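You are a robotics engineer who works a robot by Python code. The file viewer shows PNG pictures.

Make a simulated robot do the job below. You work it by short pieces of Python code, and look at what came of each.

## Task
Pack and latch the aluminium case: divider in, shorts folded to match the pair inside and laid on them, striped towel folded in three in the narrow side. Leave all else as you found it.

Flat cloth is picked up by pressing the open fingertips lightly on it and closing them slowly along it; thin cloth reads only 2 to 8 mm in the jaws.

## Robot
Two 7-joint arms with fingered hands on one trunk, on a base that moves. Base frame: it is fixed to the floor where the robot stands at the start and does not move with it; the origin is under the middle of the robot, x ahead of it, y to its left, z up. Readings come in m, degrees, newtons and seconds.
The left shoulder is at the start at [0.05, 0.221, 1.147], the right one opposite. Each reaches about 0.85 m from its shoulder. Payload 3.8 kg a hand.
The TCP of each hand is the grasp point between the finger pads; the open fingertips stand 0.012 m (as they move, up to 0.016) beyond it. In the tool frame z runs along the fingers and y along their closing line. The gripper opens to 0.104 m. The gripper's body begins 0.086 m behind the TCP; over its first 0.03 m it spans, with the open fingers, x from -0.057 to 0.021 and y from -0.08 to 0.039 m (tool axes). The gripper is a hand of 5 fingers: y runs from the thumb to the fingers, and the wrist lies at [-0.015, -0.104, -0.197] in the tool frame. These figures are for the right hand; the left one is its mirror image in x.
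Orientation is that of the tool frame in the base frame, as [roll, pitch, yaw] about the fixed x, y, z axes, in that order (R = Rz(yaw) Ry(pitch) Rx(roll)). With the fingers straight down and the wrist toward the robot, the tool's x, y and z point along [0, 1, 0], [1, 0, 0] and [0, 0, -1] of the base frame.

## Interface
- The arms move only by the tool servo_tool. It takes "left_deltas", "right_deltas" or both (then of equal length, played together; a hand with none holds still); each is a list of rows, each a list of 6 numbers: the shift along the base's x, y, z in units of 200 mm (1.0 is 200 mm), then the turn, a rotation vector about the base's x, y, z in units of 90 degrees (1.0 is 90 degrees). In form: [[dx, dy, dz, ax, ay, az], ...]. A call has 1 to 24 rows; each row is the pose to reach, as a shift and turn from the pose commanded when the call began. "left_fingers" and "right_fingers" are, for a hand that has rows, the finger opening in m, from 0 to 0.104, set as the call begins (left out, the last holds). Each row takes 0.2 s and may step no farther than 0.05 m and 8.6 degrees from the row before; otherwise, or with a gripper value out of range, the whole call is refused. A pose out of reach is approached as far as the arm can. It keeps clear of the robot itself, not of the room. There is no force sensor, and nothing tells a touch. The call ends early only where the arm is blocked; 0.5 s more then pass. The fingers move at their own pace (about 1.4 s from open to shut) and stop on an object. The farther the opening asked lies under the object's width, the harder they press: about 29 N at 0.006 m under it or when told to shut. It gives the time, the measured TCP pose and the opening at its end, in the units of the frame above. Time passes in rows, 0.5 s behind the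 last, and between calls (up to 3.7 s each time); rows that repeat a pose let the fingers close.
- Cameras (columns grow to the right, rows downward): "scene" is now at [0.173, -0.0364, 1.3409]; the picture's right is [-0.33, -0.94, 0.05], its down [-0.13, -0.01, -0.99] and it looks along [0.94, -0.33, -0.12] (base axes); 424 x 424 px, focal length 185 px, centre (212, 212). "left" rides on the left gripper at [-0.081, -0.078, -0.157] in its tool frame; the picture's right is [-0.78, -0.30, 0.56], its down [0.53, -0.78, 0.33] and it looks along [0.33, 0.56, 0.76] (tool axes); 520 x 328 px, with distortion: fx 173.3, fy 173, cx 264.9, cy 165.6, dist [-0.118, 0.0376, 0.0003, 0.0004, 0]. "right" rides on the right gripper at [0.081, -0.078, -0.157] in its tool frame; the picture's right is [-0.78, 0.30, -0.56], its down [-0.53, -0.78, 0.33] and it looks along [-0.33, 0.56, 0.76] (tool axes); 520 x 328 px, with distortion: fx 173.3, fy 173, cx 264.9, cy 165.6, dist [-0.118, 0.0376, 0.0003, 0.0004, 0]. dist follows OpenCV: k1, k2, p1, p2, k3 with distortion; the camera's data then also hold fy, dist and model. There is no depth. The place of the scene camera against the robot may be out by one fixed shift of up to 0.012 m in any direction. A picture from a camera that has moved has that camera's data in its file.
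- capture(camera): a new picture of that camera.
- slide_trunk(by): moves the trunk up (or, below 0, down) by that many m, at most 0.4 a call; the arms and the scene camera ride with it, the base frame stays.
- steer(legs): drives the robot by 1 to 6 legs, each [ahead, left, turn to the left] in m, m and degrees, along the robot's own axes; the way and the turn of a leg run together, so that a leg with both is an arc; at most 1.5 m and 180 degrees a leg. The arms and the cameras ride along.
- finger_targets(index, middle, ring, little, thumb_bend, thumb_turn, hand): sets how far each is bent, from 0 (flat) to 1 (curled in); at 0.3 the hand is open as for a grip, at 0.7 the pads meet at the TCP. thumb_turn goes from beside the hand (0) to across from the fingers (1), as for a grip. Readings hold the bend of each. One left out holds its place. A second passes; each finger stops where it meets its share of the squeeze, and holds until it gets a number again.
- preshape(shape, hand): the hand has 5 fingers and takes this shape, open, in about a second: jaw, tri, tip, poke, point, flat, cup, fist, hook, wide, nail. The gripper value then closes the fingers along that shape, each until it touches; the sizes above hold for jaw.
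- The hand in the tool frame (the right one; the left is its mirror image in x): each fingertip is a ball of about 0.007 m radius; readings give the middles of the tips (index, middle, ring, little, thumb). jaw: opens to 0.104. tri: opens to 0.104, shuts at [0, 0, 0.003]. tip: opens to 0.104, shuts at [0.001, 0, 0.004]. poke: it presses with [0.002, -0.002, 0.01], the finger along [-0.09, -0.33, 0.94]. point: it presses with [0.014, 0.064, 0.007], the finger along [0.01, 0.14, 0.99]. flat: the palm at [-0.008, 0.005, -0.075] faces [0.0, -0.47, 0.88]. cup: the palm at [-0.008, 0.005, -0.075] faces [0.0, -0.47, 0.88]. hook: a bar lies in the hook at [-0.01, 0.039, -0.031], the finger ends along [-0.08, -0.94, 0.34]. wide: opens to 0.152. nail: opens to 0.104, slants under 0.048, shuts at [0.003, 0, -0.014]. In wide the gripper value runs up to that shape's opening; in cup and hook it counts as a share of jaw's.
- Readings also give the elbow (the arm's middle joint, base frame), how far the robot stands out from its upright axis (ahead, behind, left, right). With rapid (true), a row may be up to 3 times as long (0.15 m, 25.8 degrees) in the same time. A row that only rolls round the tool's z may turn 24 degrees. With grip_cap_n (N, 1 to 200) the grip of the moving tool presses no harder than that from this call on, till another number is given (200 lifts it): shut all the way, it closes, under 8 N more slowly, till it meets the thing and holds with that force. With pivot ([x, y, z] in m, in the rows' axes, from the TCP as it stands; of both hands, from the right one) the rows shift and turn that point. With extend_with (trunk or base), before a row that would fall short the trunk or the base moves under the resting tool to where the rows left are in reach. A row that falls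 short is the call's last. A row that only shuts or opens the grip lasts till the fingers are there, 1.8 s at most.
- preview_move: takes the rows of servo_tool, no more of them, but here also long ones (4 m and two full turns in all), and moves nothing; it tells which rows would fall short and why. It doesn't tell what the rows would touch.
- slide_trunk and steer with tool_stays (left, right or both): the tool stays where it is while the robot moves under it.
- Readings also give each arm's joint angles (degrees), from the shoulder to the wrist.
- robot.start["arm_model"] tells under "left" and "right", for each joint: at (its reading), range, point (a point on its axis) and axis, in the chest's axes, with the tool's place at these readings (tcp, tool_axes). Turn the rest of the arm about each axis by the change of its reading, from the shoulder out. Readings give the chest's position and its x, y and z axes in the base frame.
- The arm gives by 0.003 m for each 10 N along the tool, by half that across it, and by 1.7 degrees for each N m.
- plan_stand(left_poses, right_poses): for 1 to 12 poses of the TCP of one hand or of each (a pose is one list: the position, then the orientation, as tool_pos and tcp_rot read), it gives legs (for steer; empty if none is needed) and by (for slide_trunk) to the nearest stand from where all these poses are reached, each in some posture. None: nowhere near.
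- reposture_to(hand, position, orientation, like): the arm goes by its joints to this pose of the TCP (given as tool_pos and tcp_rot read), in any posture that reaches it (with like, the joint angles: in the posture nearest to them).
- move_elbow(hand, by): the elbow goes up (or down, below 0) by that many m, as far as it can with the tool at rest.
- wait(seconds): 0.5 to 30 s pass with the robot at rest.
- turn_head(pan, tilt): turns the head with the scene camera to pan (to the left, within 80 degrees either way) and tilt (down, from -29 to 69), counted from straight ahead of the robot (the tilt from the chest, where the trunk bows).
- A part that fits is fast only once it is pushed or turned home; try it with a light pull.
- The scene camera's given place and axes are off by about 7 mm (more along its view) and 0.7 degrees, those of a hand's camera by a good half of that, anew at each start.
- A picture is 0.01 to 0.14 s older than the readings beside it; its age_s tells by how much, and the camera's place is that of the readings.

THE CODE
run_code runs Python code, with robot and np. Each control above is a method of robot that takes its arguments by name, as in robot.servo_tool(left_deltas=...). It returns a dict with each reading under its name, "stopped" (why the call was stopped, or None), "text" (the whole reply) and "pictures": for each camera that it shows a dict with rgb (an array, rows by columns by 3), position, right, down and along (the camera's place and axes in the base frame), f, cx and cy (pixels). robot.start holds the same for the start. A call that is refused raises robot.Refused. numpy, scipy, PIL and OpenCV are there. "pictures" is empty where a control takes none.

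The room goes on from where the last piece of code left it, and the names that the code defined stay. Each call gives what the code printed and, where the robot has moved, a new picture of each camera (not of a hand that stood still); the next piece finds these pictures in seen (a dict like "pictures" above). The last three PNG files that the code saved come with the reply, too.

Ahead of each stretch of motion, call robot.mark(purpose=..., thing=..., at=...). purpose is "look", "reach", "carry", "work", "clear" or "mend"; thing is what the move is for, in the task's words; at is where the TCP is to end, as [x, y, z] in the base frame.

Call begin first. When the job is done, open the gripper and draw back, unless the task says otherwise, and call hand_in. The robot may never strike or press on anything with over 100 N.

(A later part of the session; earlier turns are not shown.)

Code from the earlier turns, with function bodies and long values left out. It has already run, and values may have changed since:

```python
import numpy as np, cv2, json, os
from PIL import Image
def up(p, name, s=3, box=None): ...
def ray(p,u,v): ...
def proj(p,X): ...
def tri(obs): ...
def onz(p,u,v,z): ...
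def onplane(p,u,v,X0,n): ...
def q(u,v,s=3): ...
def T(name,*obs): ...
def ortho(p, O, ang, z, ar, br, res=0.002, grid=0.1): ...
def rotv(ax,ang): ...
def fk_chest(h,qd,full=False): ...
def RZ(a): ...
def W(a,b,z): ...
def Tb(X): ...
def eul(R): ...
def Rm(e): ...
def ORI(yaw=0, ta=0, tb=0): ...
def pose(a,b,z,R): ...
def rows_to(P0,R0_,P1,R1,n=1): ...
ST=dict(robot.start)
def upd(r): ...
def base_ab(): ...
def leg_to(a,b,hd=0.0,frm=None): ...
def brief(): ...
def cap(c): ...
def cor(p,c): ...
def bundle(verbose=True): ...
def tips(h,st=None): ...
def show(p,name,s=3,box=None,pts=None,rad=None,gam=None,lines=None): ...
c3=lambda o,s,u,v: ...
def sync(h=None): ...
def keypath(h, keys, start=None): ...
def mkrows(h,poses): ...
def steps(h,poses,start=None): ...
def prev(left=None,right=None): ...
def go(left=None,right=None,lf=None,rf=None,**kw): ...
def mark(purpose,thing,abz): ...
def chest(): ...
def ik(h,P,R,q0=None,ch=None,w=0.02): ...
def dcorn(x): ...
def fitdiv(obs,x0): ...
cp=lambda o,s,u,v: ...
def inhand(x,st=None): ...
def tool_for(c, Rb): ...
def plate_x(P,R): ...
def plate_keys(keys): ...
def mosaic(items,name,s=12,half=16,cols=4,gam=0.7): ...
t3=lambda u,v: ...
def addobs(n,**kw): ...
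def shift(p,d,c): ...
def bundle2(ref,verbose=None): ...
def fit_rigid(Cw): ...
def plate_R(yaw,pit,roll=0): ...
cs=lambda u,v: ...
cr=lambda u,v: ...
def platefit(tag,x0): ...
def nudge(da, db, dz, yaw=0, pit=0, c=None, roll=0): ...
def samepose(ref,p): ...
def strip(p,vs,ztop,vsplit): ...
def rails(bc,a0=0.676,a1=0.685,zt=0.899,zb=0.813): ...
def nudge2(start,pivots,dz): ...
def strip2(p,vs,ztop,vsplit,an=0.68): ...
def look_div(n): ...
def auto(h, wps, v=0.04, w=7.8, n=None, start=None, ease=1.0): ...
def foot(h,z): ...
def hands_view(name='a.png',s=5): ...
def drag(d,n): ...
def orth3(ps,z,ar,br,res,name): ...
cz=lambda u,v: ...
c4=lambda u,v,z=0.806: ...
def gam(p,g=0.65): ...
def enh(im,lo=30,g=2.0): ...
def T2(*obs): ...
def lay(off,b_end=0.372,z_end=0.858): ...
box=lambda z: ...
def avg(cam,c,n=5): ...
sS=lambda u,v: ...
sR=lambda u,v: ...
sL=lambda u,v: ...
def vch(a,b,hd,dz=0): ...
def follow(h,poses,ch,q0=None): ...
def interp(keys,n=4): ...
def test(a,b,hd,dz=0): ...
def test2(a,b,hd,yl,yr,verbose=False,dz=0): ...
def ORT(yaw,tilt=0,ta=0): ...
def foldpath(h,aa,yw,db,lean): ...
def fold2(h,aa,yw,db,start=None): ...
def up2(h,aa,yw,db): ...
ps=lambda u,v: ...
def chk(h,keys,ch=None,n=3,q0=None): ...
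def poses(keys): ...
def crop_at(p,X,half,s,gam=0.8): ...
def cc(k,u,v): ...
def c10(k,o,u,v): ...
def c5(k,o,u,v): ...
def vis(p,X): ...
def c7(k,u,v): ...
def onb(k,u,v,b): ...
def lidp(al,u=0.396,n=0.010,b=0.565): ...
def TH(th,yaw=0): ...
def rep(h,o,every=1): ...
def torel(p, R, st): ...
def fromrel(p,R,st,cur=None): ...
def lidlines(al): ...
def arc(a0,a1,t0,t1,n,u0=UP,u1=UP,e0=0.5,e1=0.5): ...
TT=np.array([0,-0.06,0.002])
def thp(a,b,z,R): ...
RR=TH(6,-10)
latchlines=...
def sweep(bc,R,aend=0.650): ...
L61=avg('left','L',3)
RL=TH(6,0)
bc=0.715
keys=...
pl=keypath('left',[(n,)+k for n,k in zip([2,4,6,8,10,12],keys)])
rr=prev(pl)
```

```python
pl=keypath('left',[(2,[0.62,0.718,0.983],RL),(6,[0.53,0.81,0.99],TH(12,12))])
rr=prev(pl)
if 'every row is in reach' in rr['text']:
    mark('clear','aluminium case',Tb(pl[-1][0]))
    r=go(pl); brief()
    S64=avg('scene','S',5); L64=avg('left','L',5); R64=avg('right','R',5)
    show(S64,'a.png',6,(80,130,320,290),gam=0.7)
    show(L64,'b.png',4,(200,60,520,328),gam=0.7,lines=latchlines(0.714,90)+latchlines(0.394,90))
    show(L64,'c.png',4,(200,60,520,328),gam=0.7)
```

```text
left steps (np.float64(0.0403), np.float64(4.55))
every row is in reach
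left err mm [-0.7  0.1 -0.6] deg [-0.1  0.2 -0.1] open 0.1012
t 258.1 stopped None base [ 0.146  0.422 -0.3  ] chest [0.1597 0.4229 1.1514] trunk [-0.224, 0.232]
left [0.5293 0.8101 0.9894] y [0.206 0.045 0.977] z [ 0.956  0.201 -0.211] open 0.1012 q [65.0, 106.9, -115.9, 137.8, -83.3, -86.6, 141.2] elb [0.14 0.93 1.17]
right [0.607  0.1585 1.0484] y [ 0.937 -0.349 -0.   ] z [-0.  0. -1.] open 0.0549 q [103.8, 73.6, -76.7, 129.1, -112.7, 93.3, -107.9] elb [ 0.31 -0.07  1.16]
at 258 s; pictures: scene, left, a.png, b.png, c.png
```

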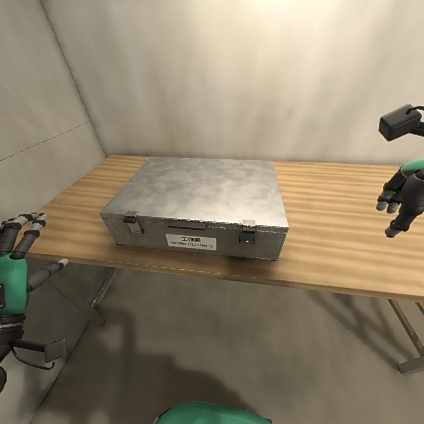

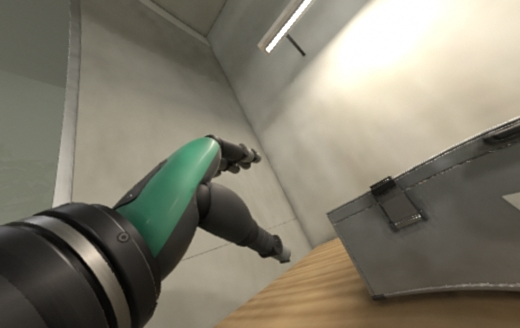

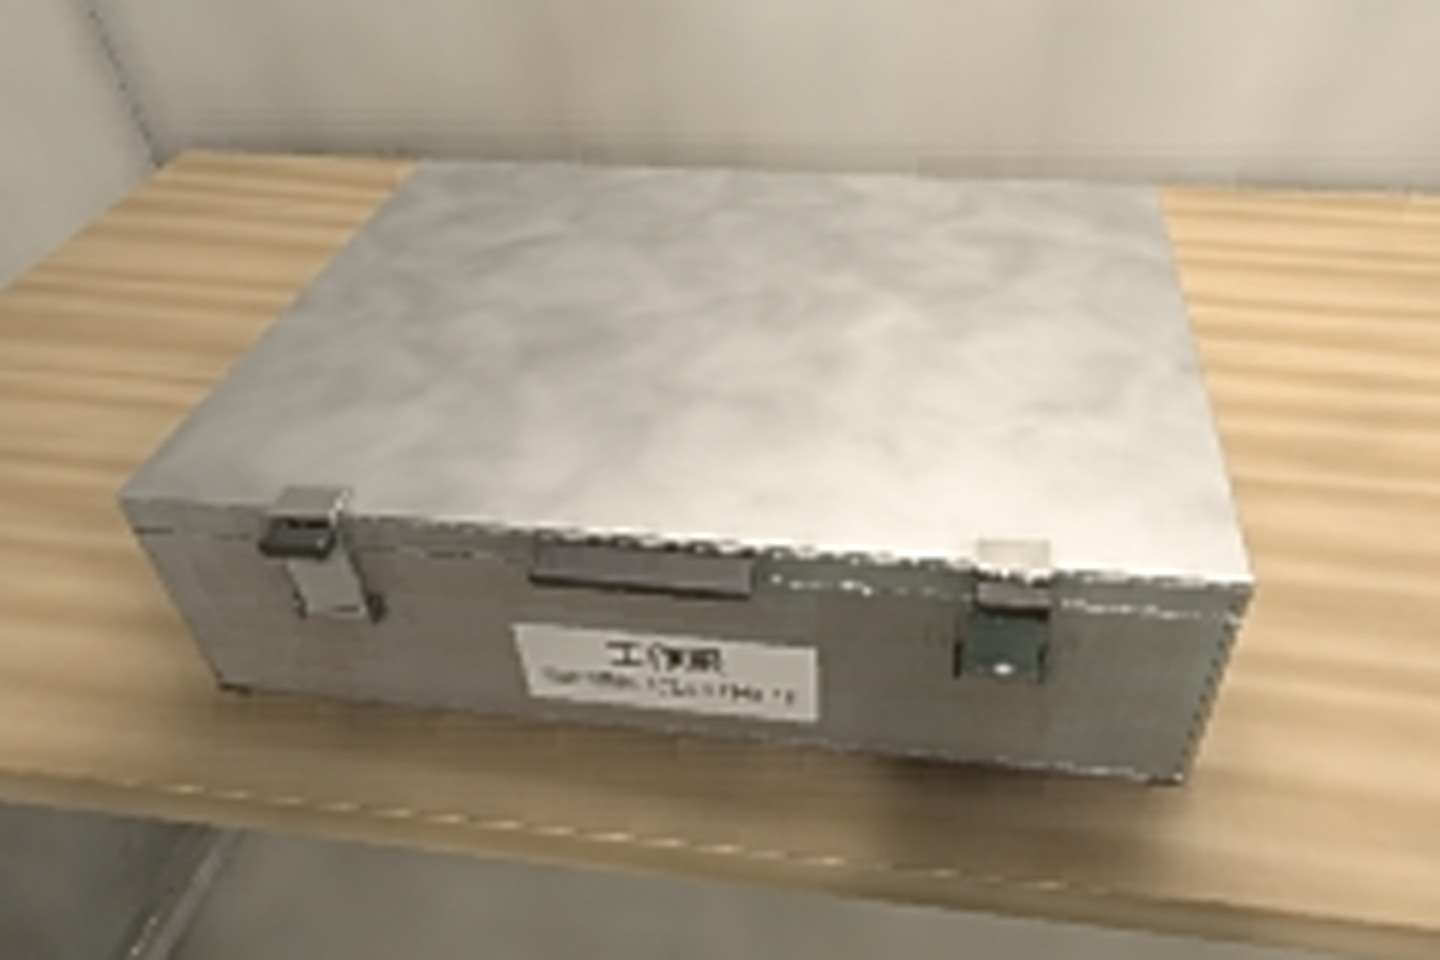

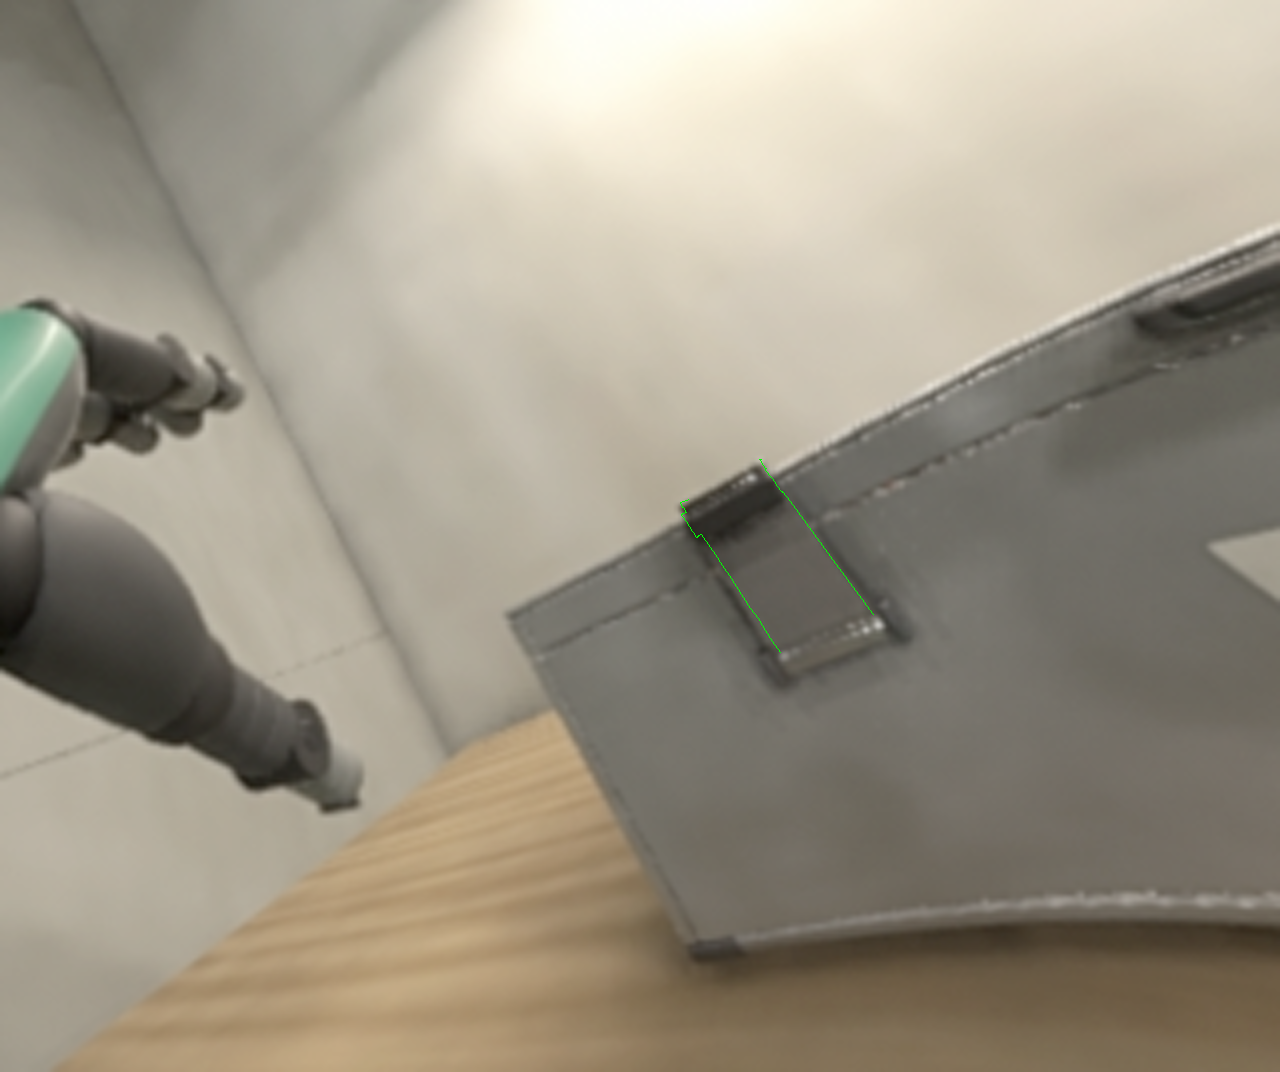

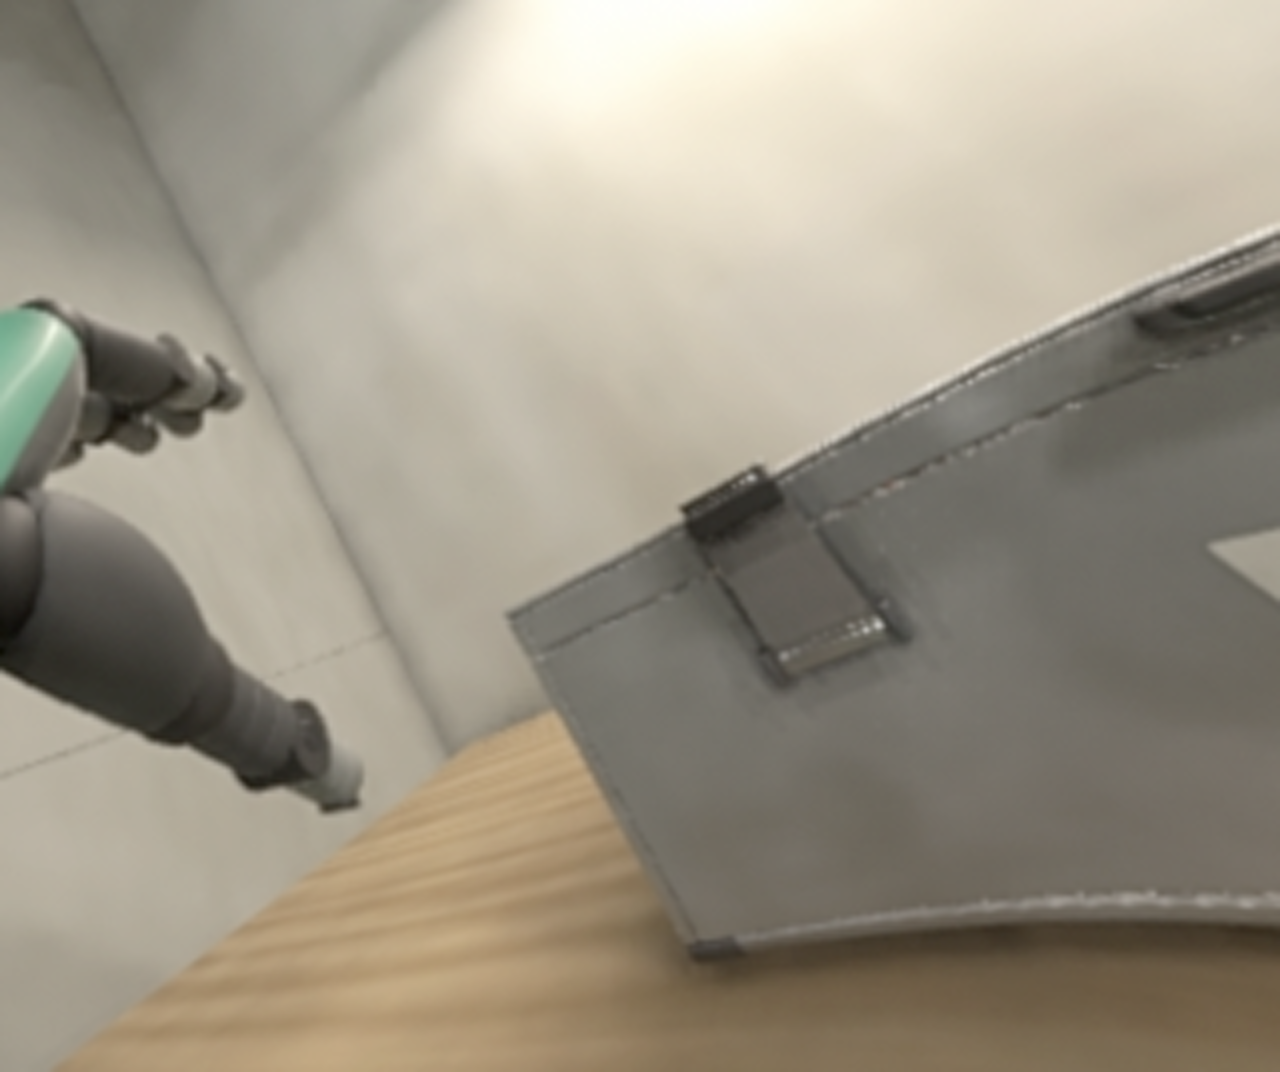

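```python
def c6(u,v): return (S64,)+cp((80,130),6,u,v)
for nm,uv in [('left lip tip',(315,487)),('right lip tip',(1013,540)),('left block front',(293,547)),('right block front',(1012,605))]:
    print(nm,np.round(Tb(onz(*c6(*uv),0.949 if 'lip' in nm else 0.945)),4))
for nm,uv in [('lid front left',(119,496)),('lid front right',(1252,580)),('lid back right',(1157,180)),('lid back left',(417,163))]:
    print(nm,np.round(Tb(onz(*c6(*uv),0.944)),4))
im=np.hstack([crop_at(S64,(0.66,b,0.925),(16,16),20)[0] for b in(0.714,0.394)])
Image.fromarray(im).save('a.png')
show(R64,'b.png',3,gam=0.8)
```

```text
left lip tip [0.6829 0.7175 0.949 ]
right lip tip [0.6807 0.3946 0.949 ]
left block front [0.6465 0.7116 0.945 ]
right block front [0.6455 0.3951 0.945 ]
lid front left [0.6722 0.8129 0.944 ]
lid front right [0.672  0.2951 0.944 ]
lid back right [1.0593 0.2918 0.944 ]
lid back left [1.0458 0.8166 0.944 ]
at 258 s; pictures: a.png, b.png
```

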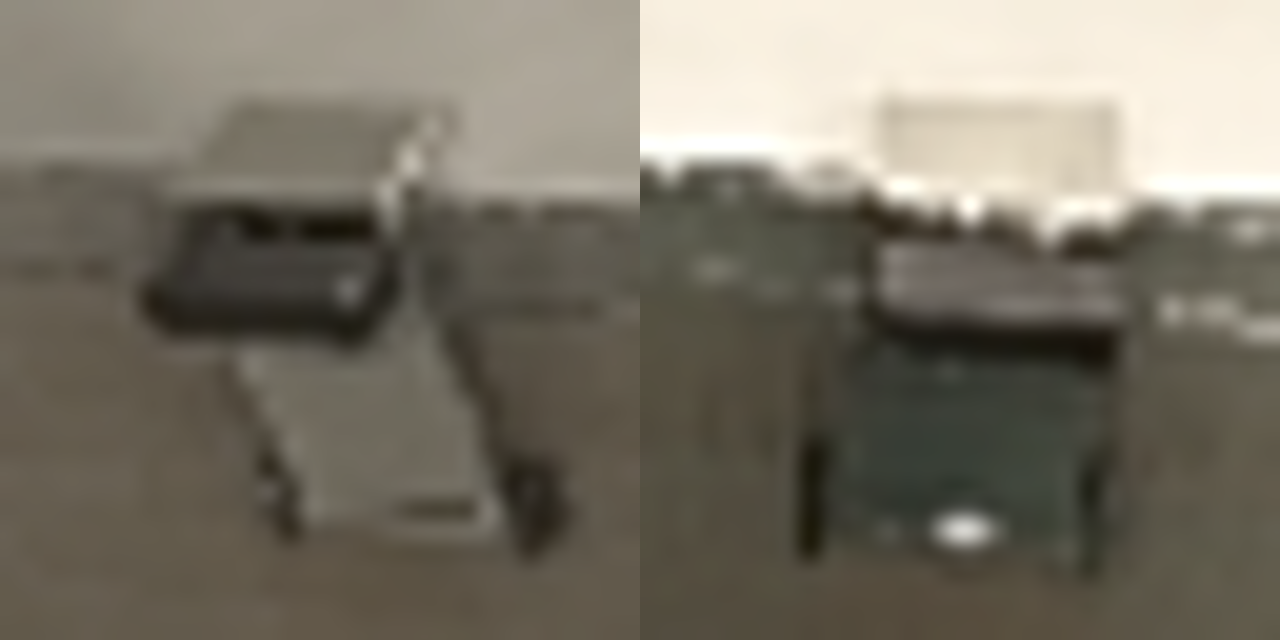

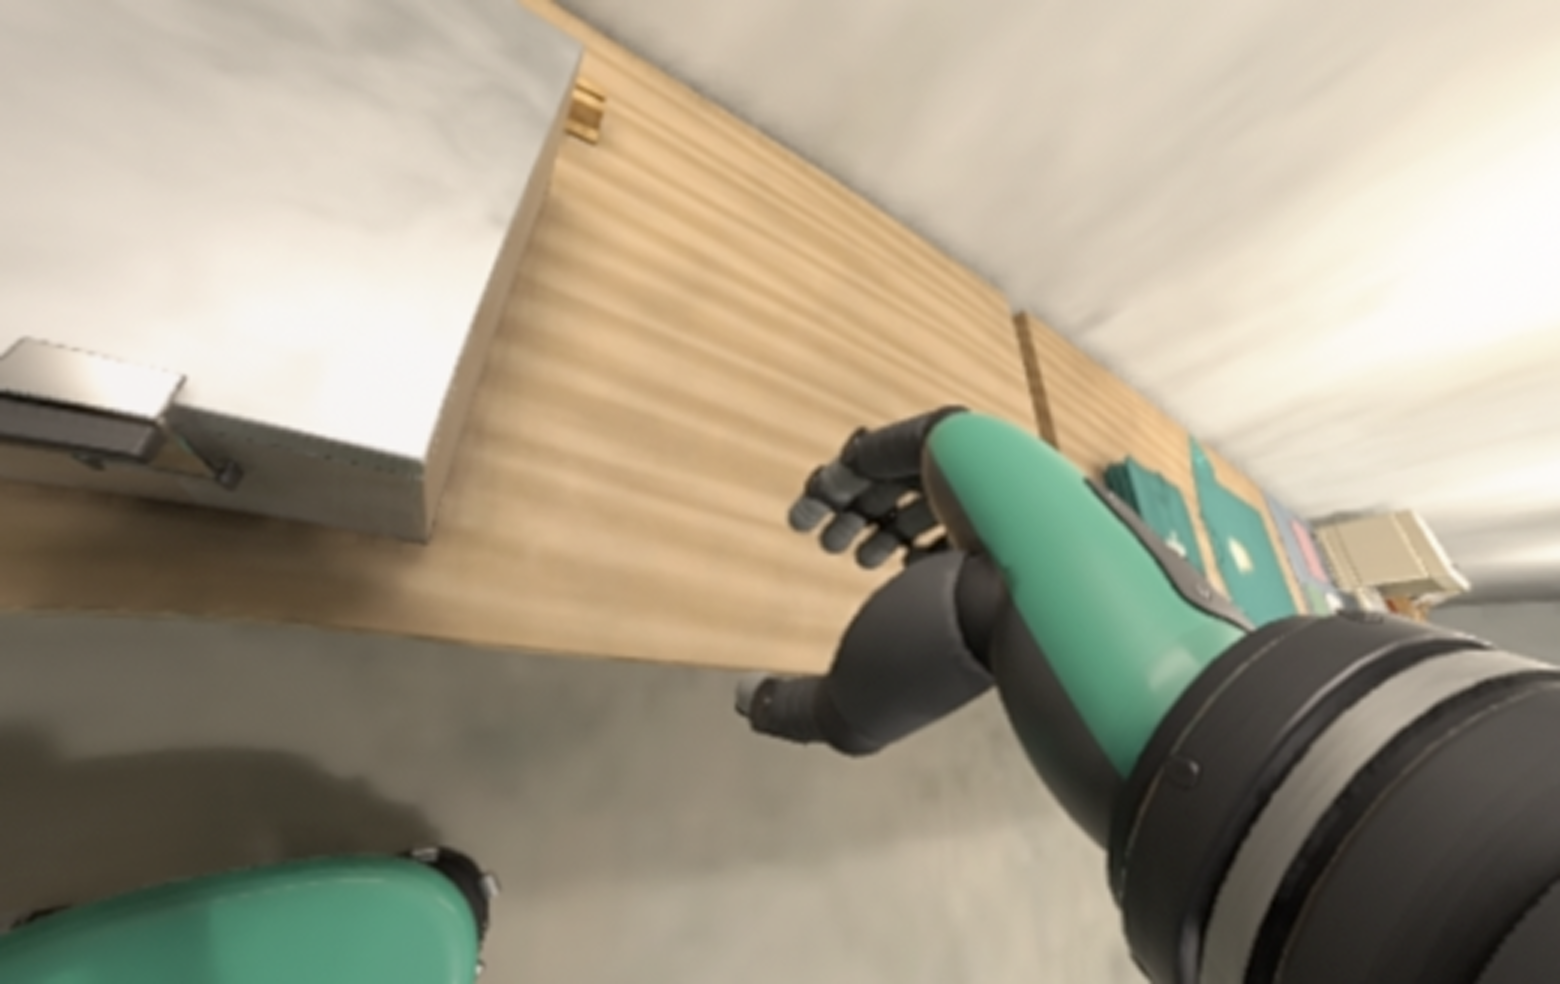

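Request:
hand_in()

```text
Handed in.
```

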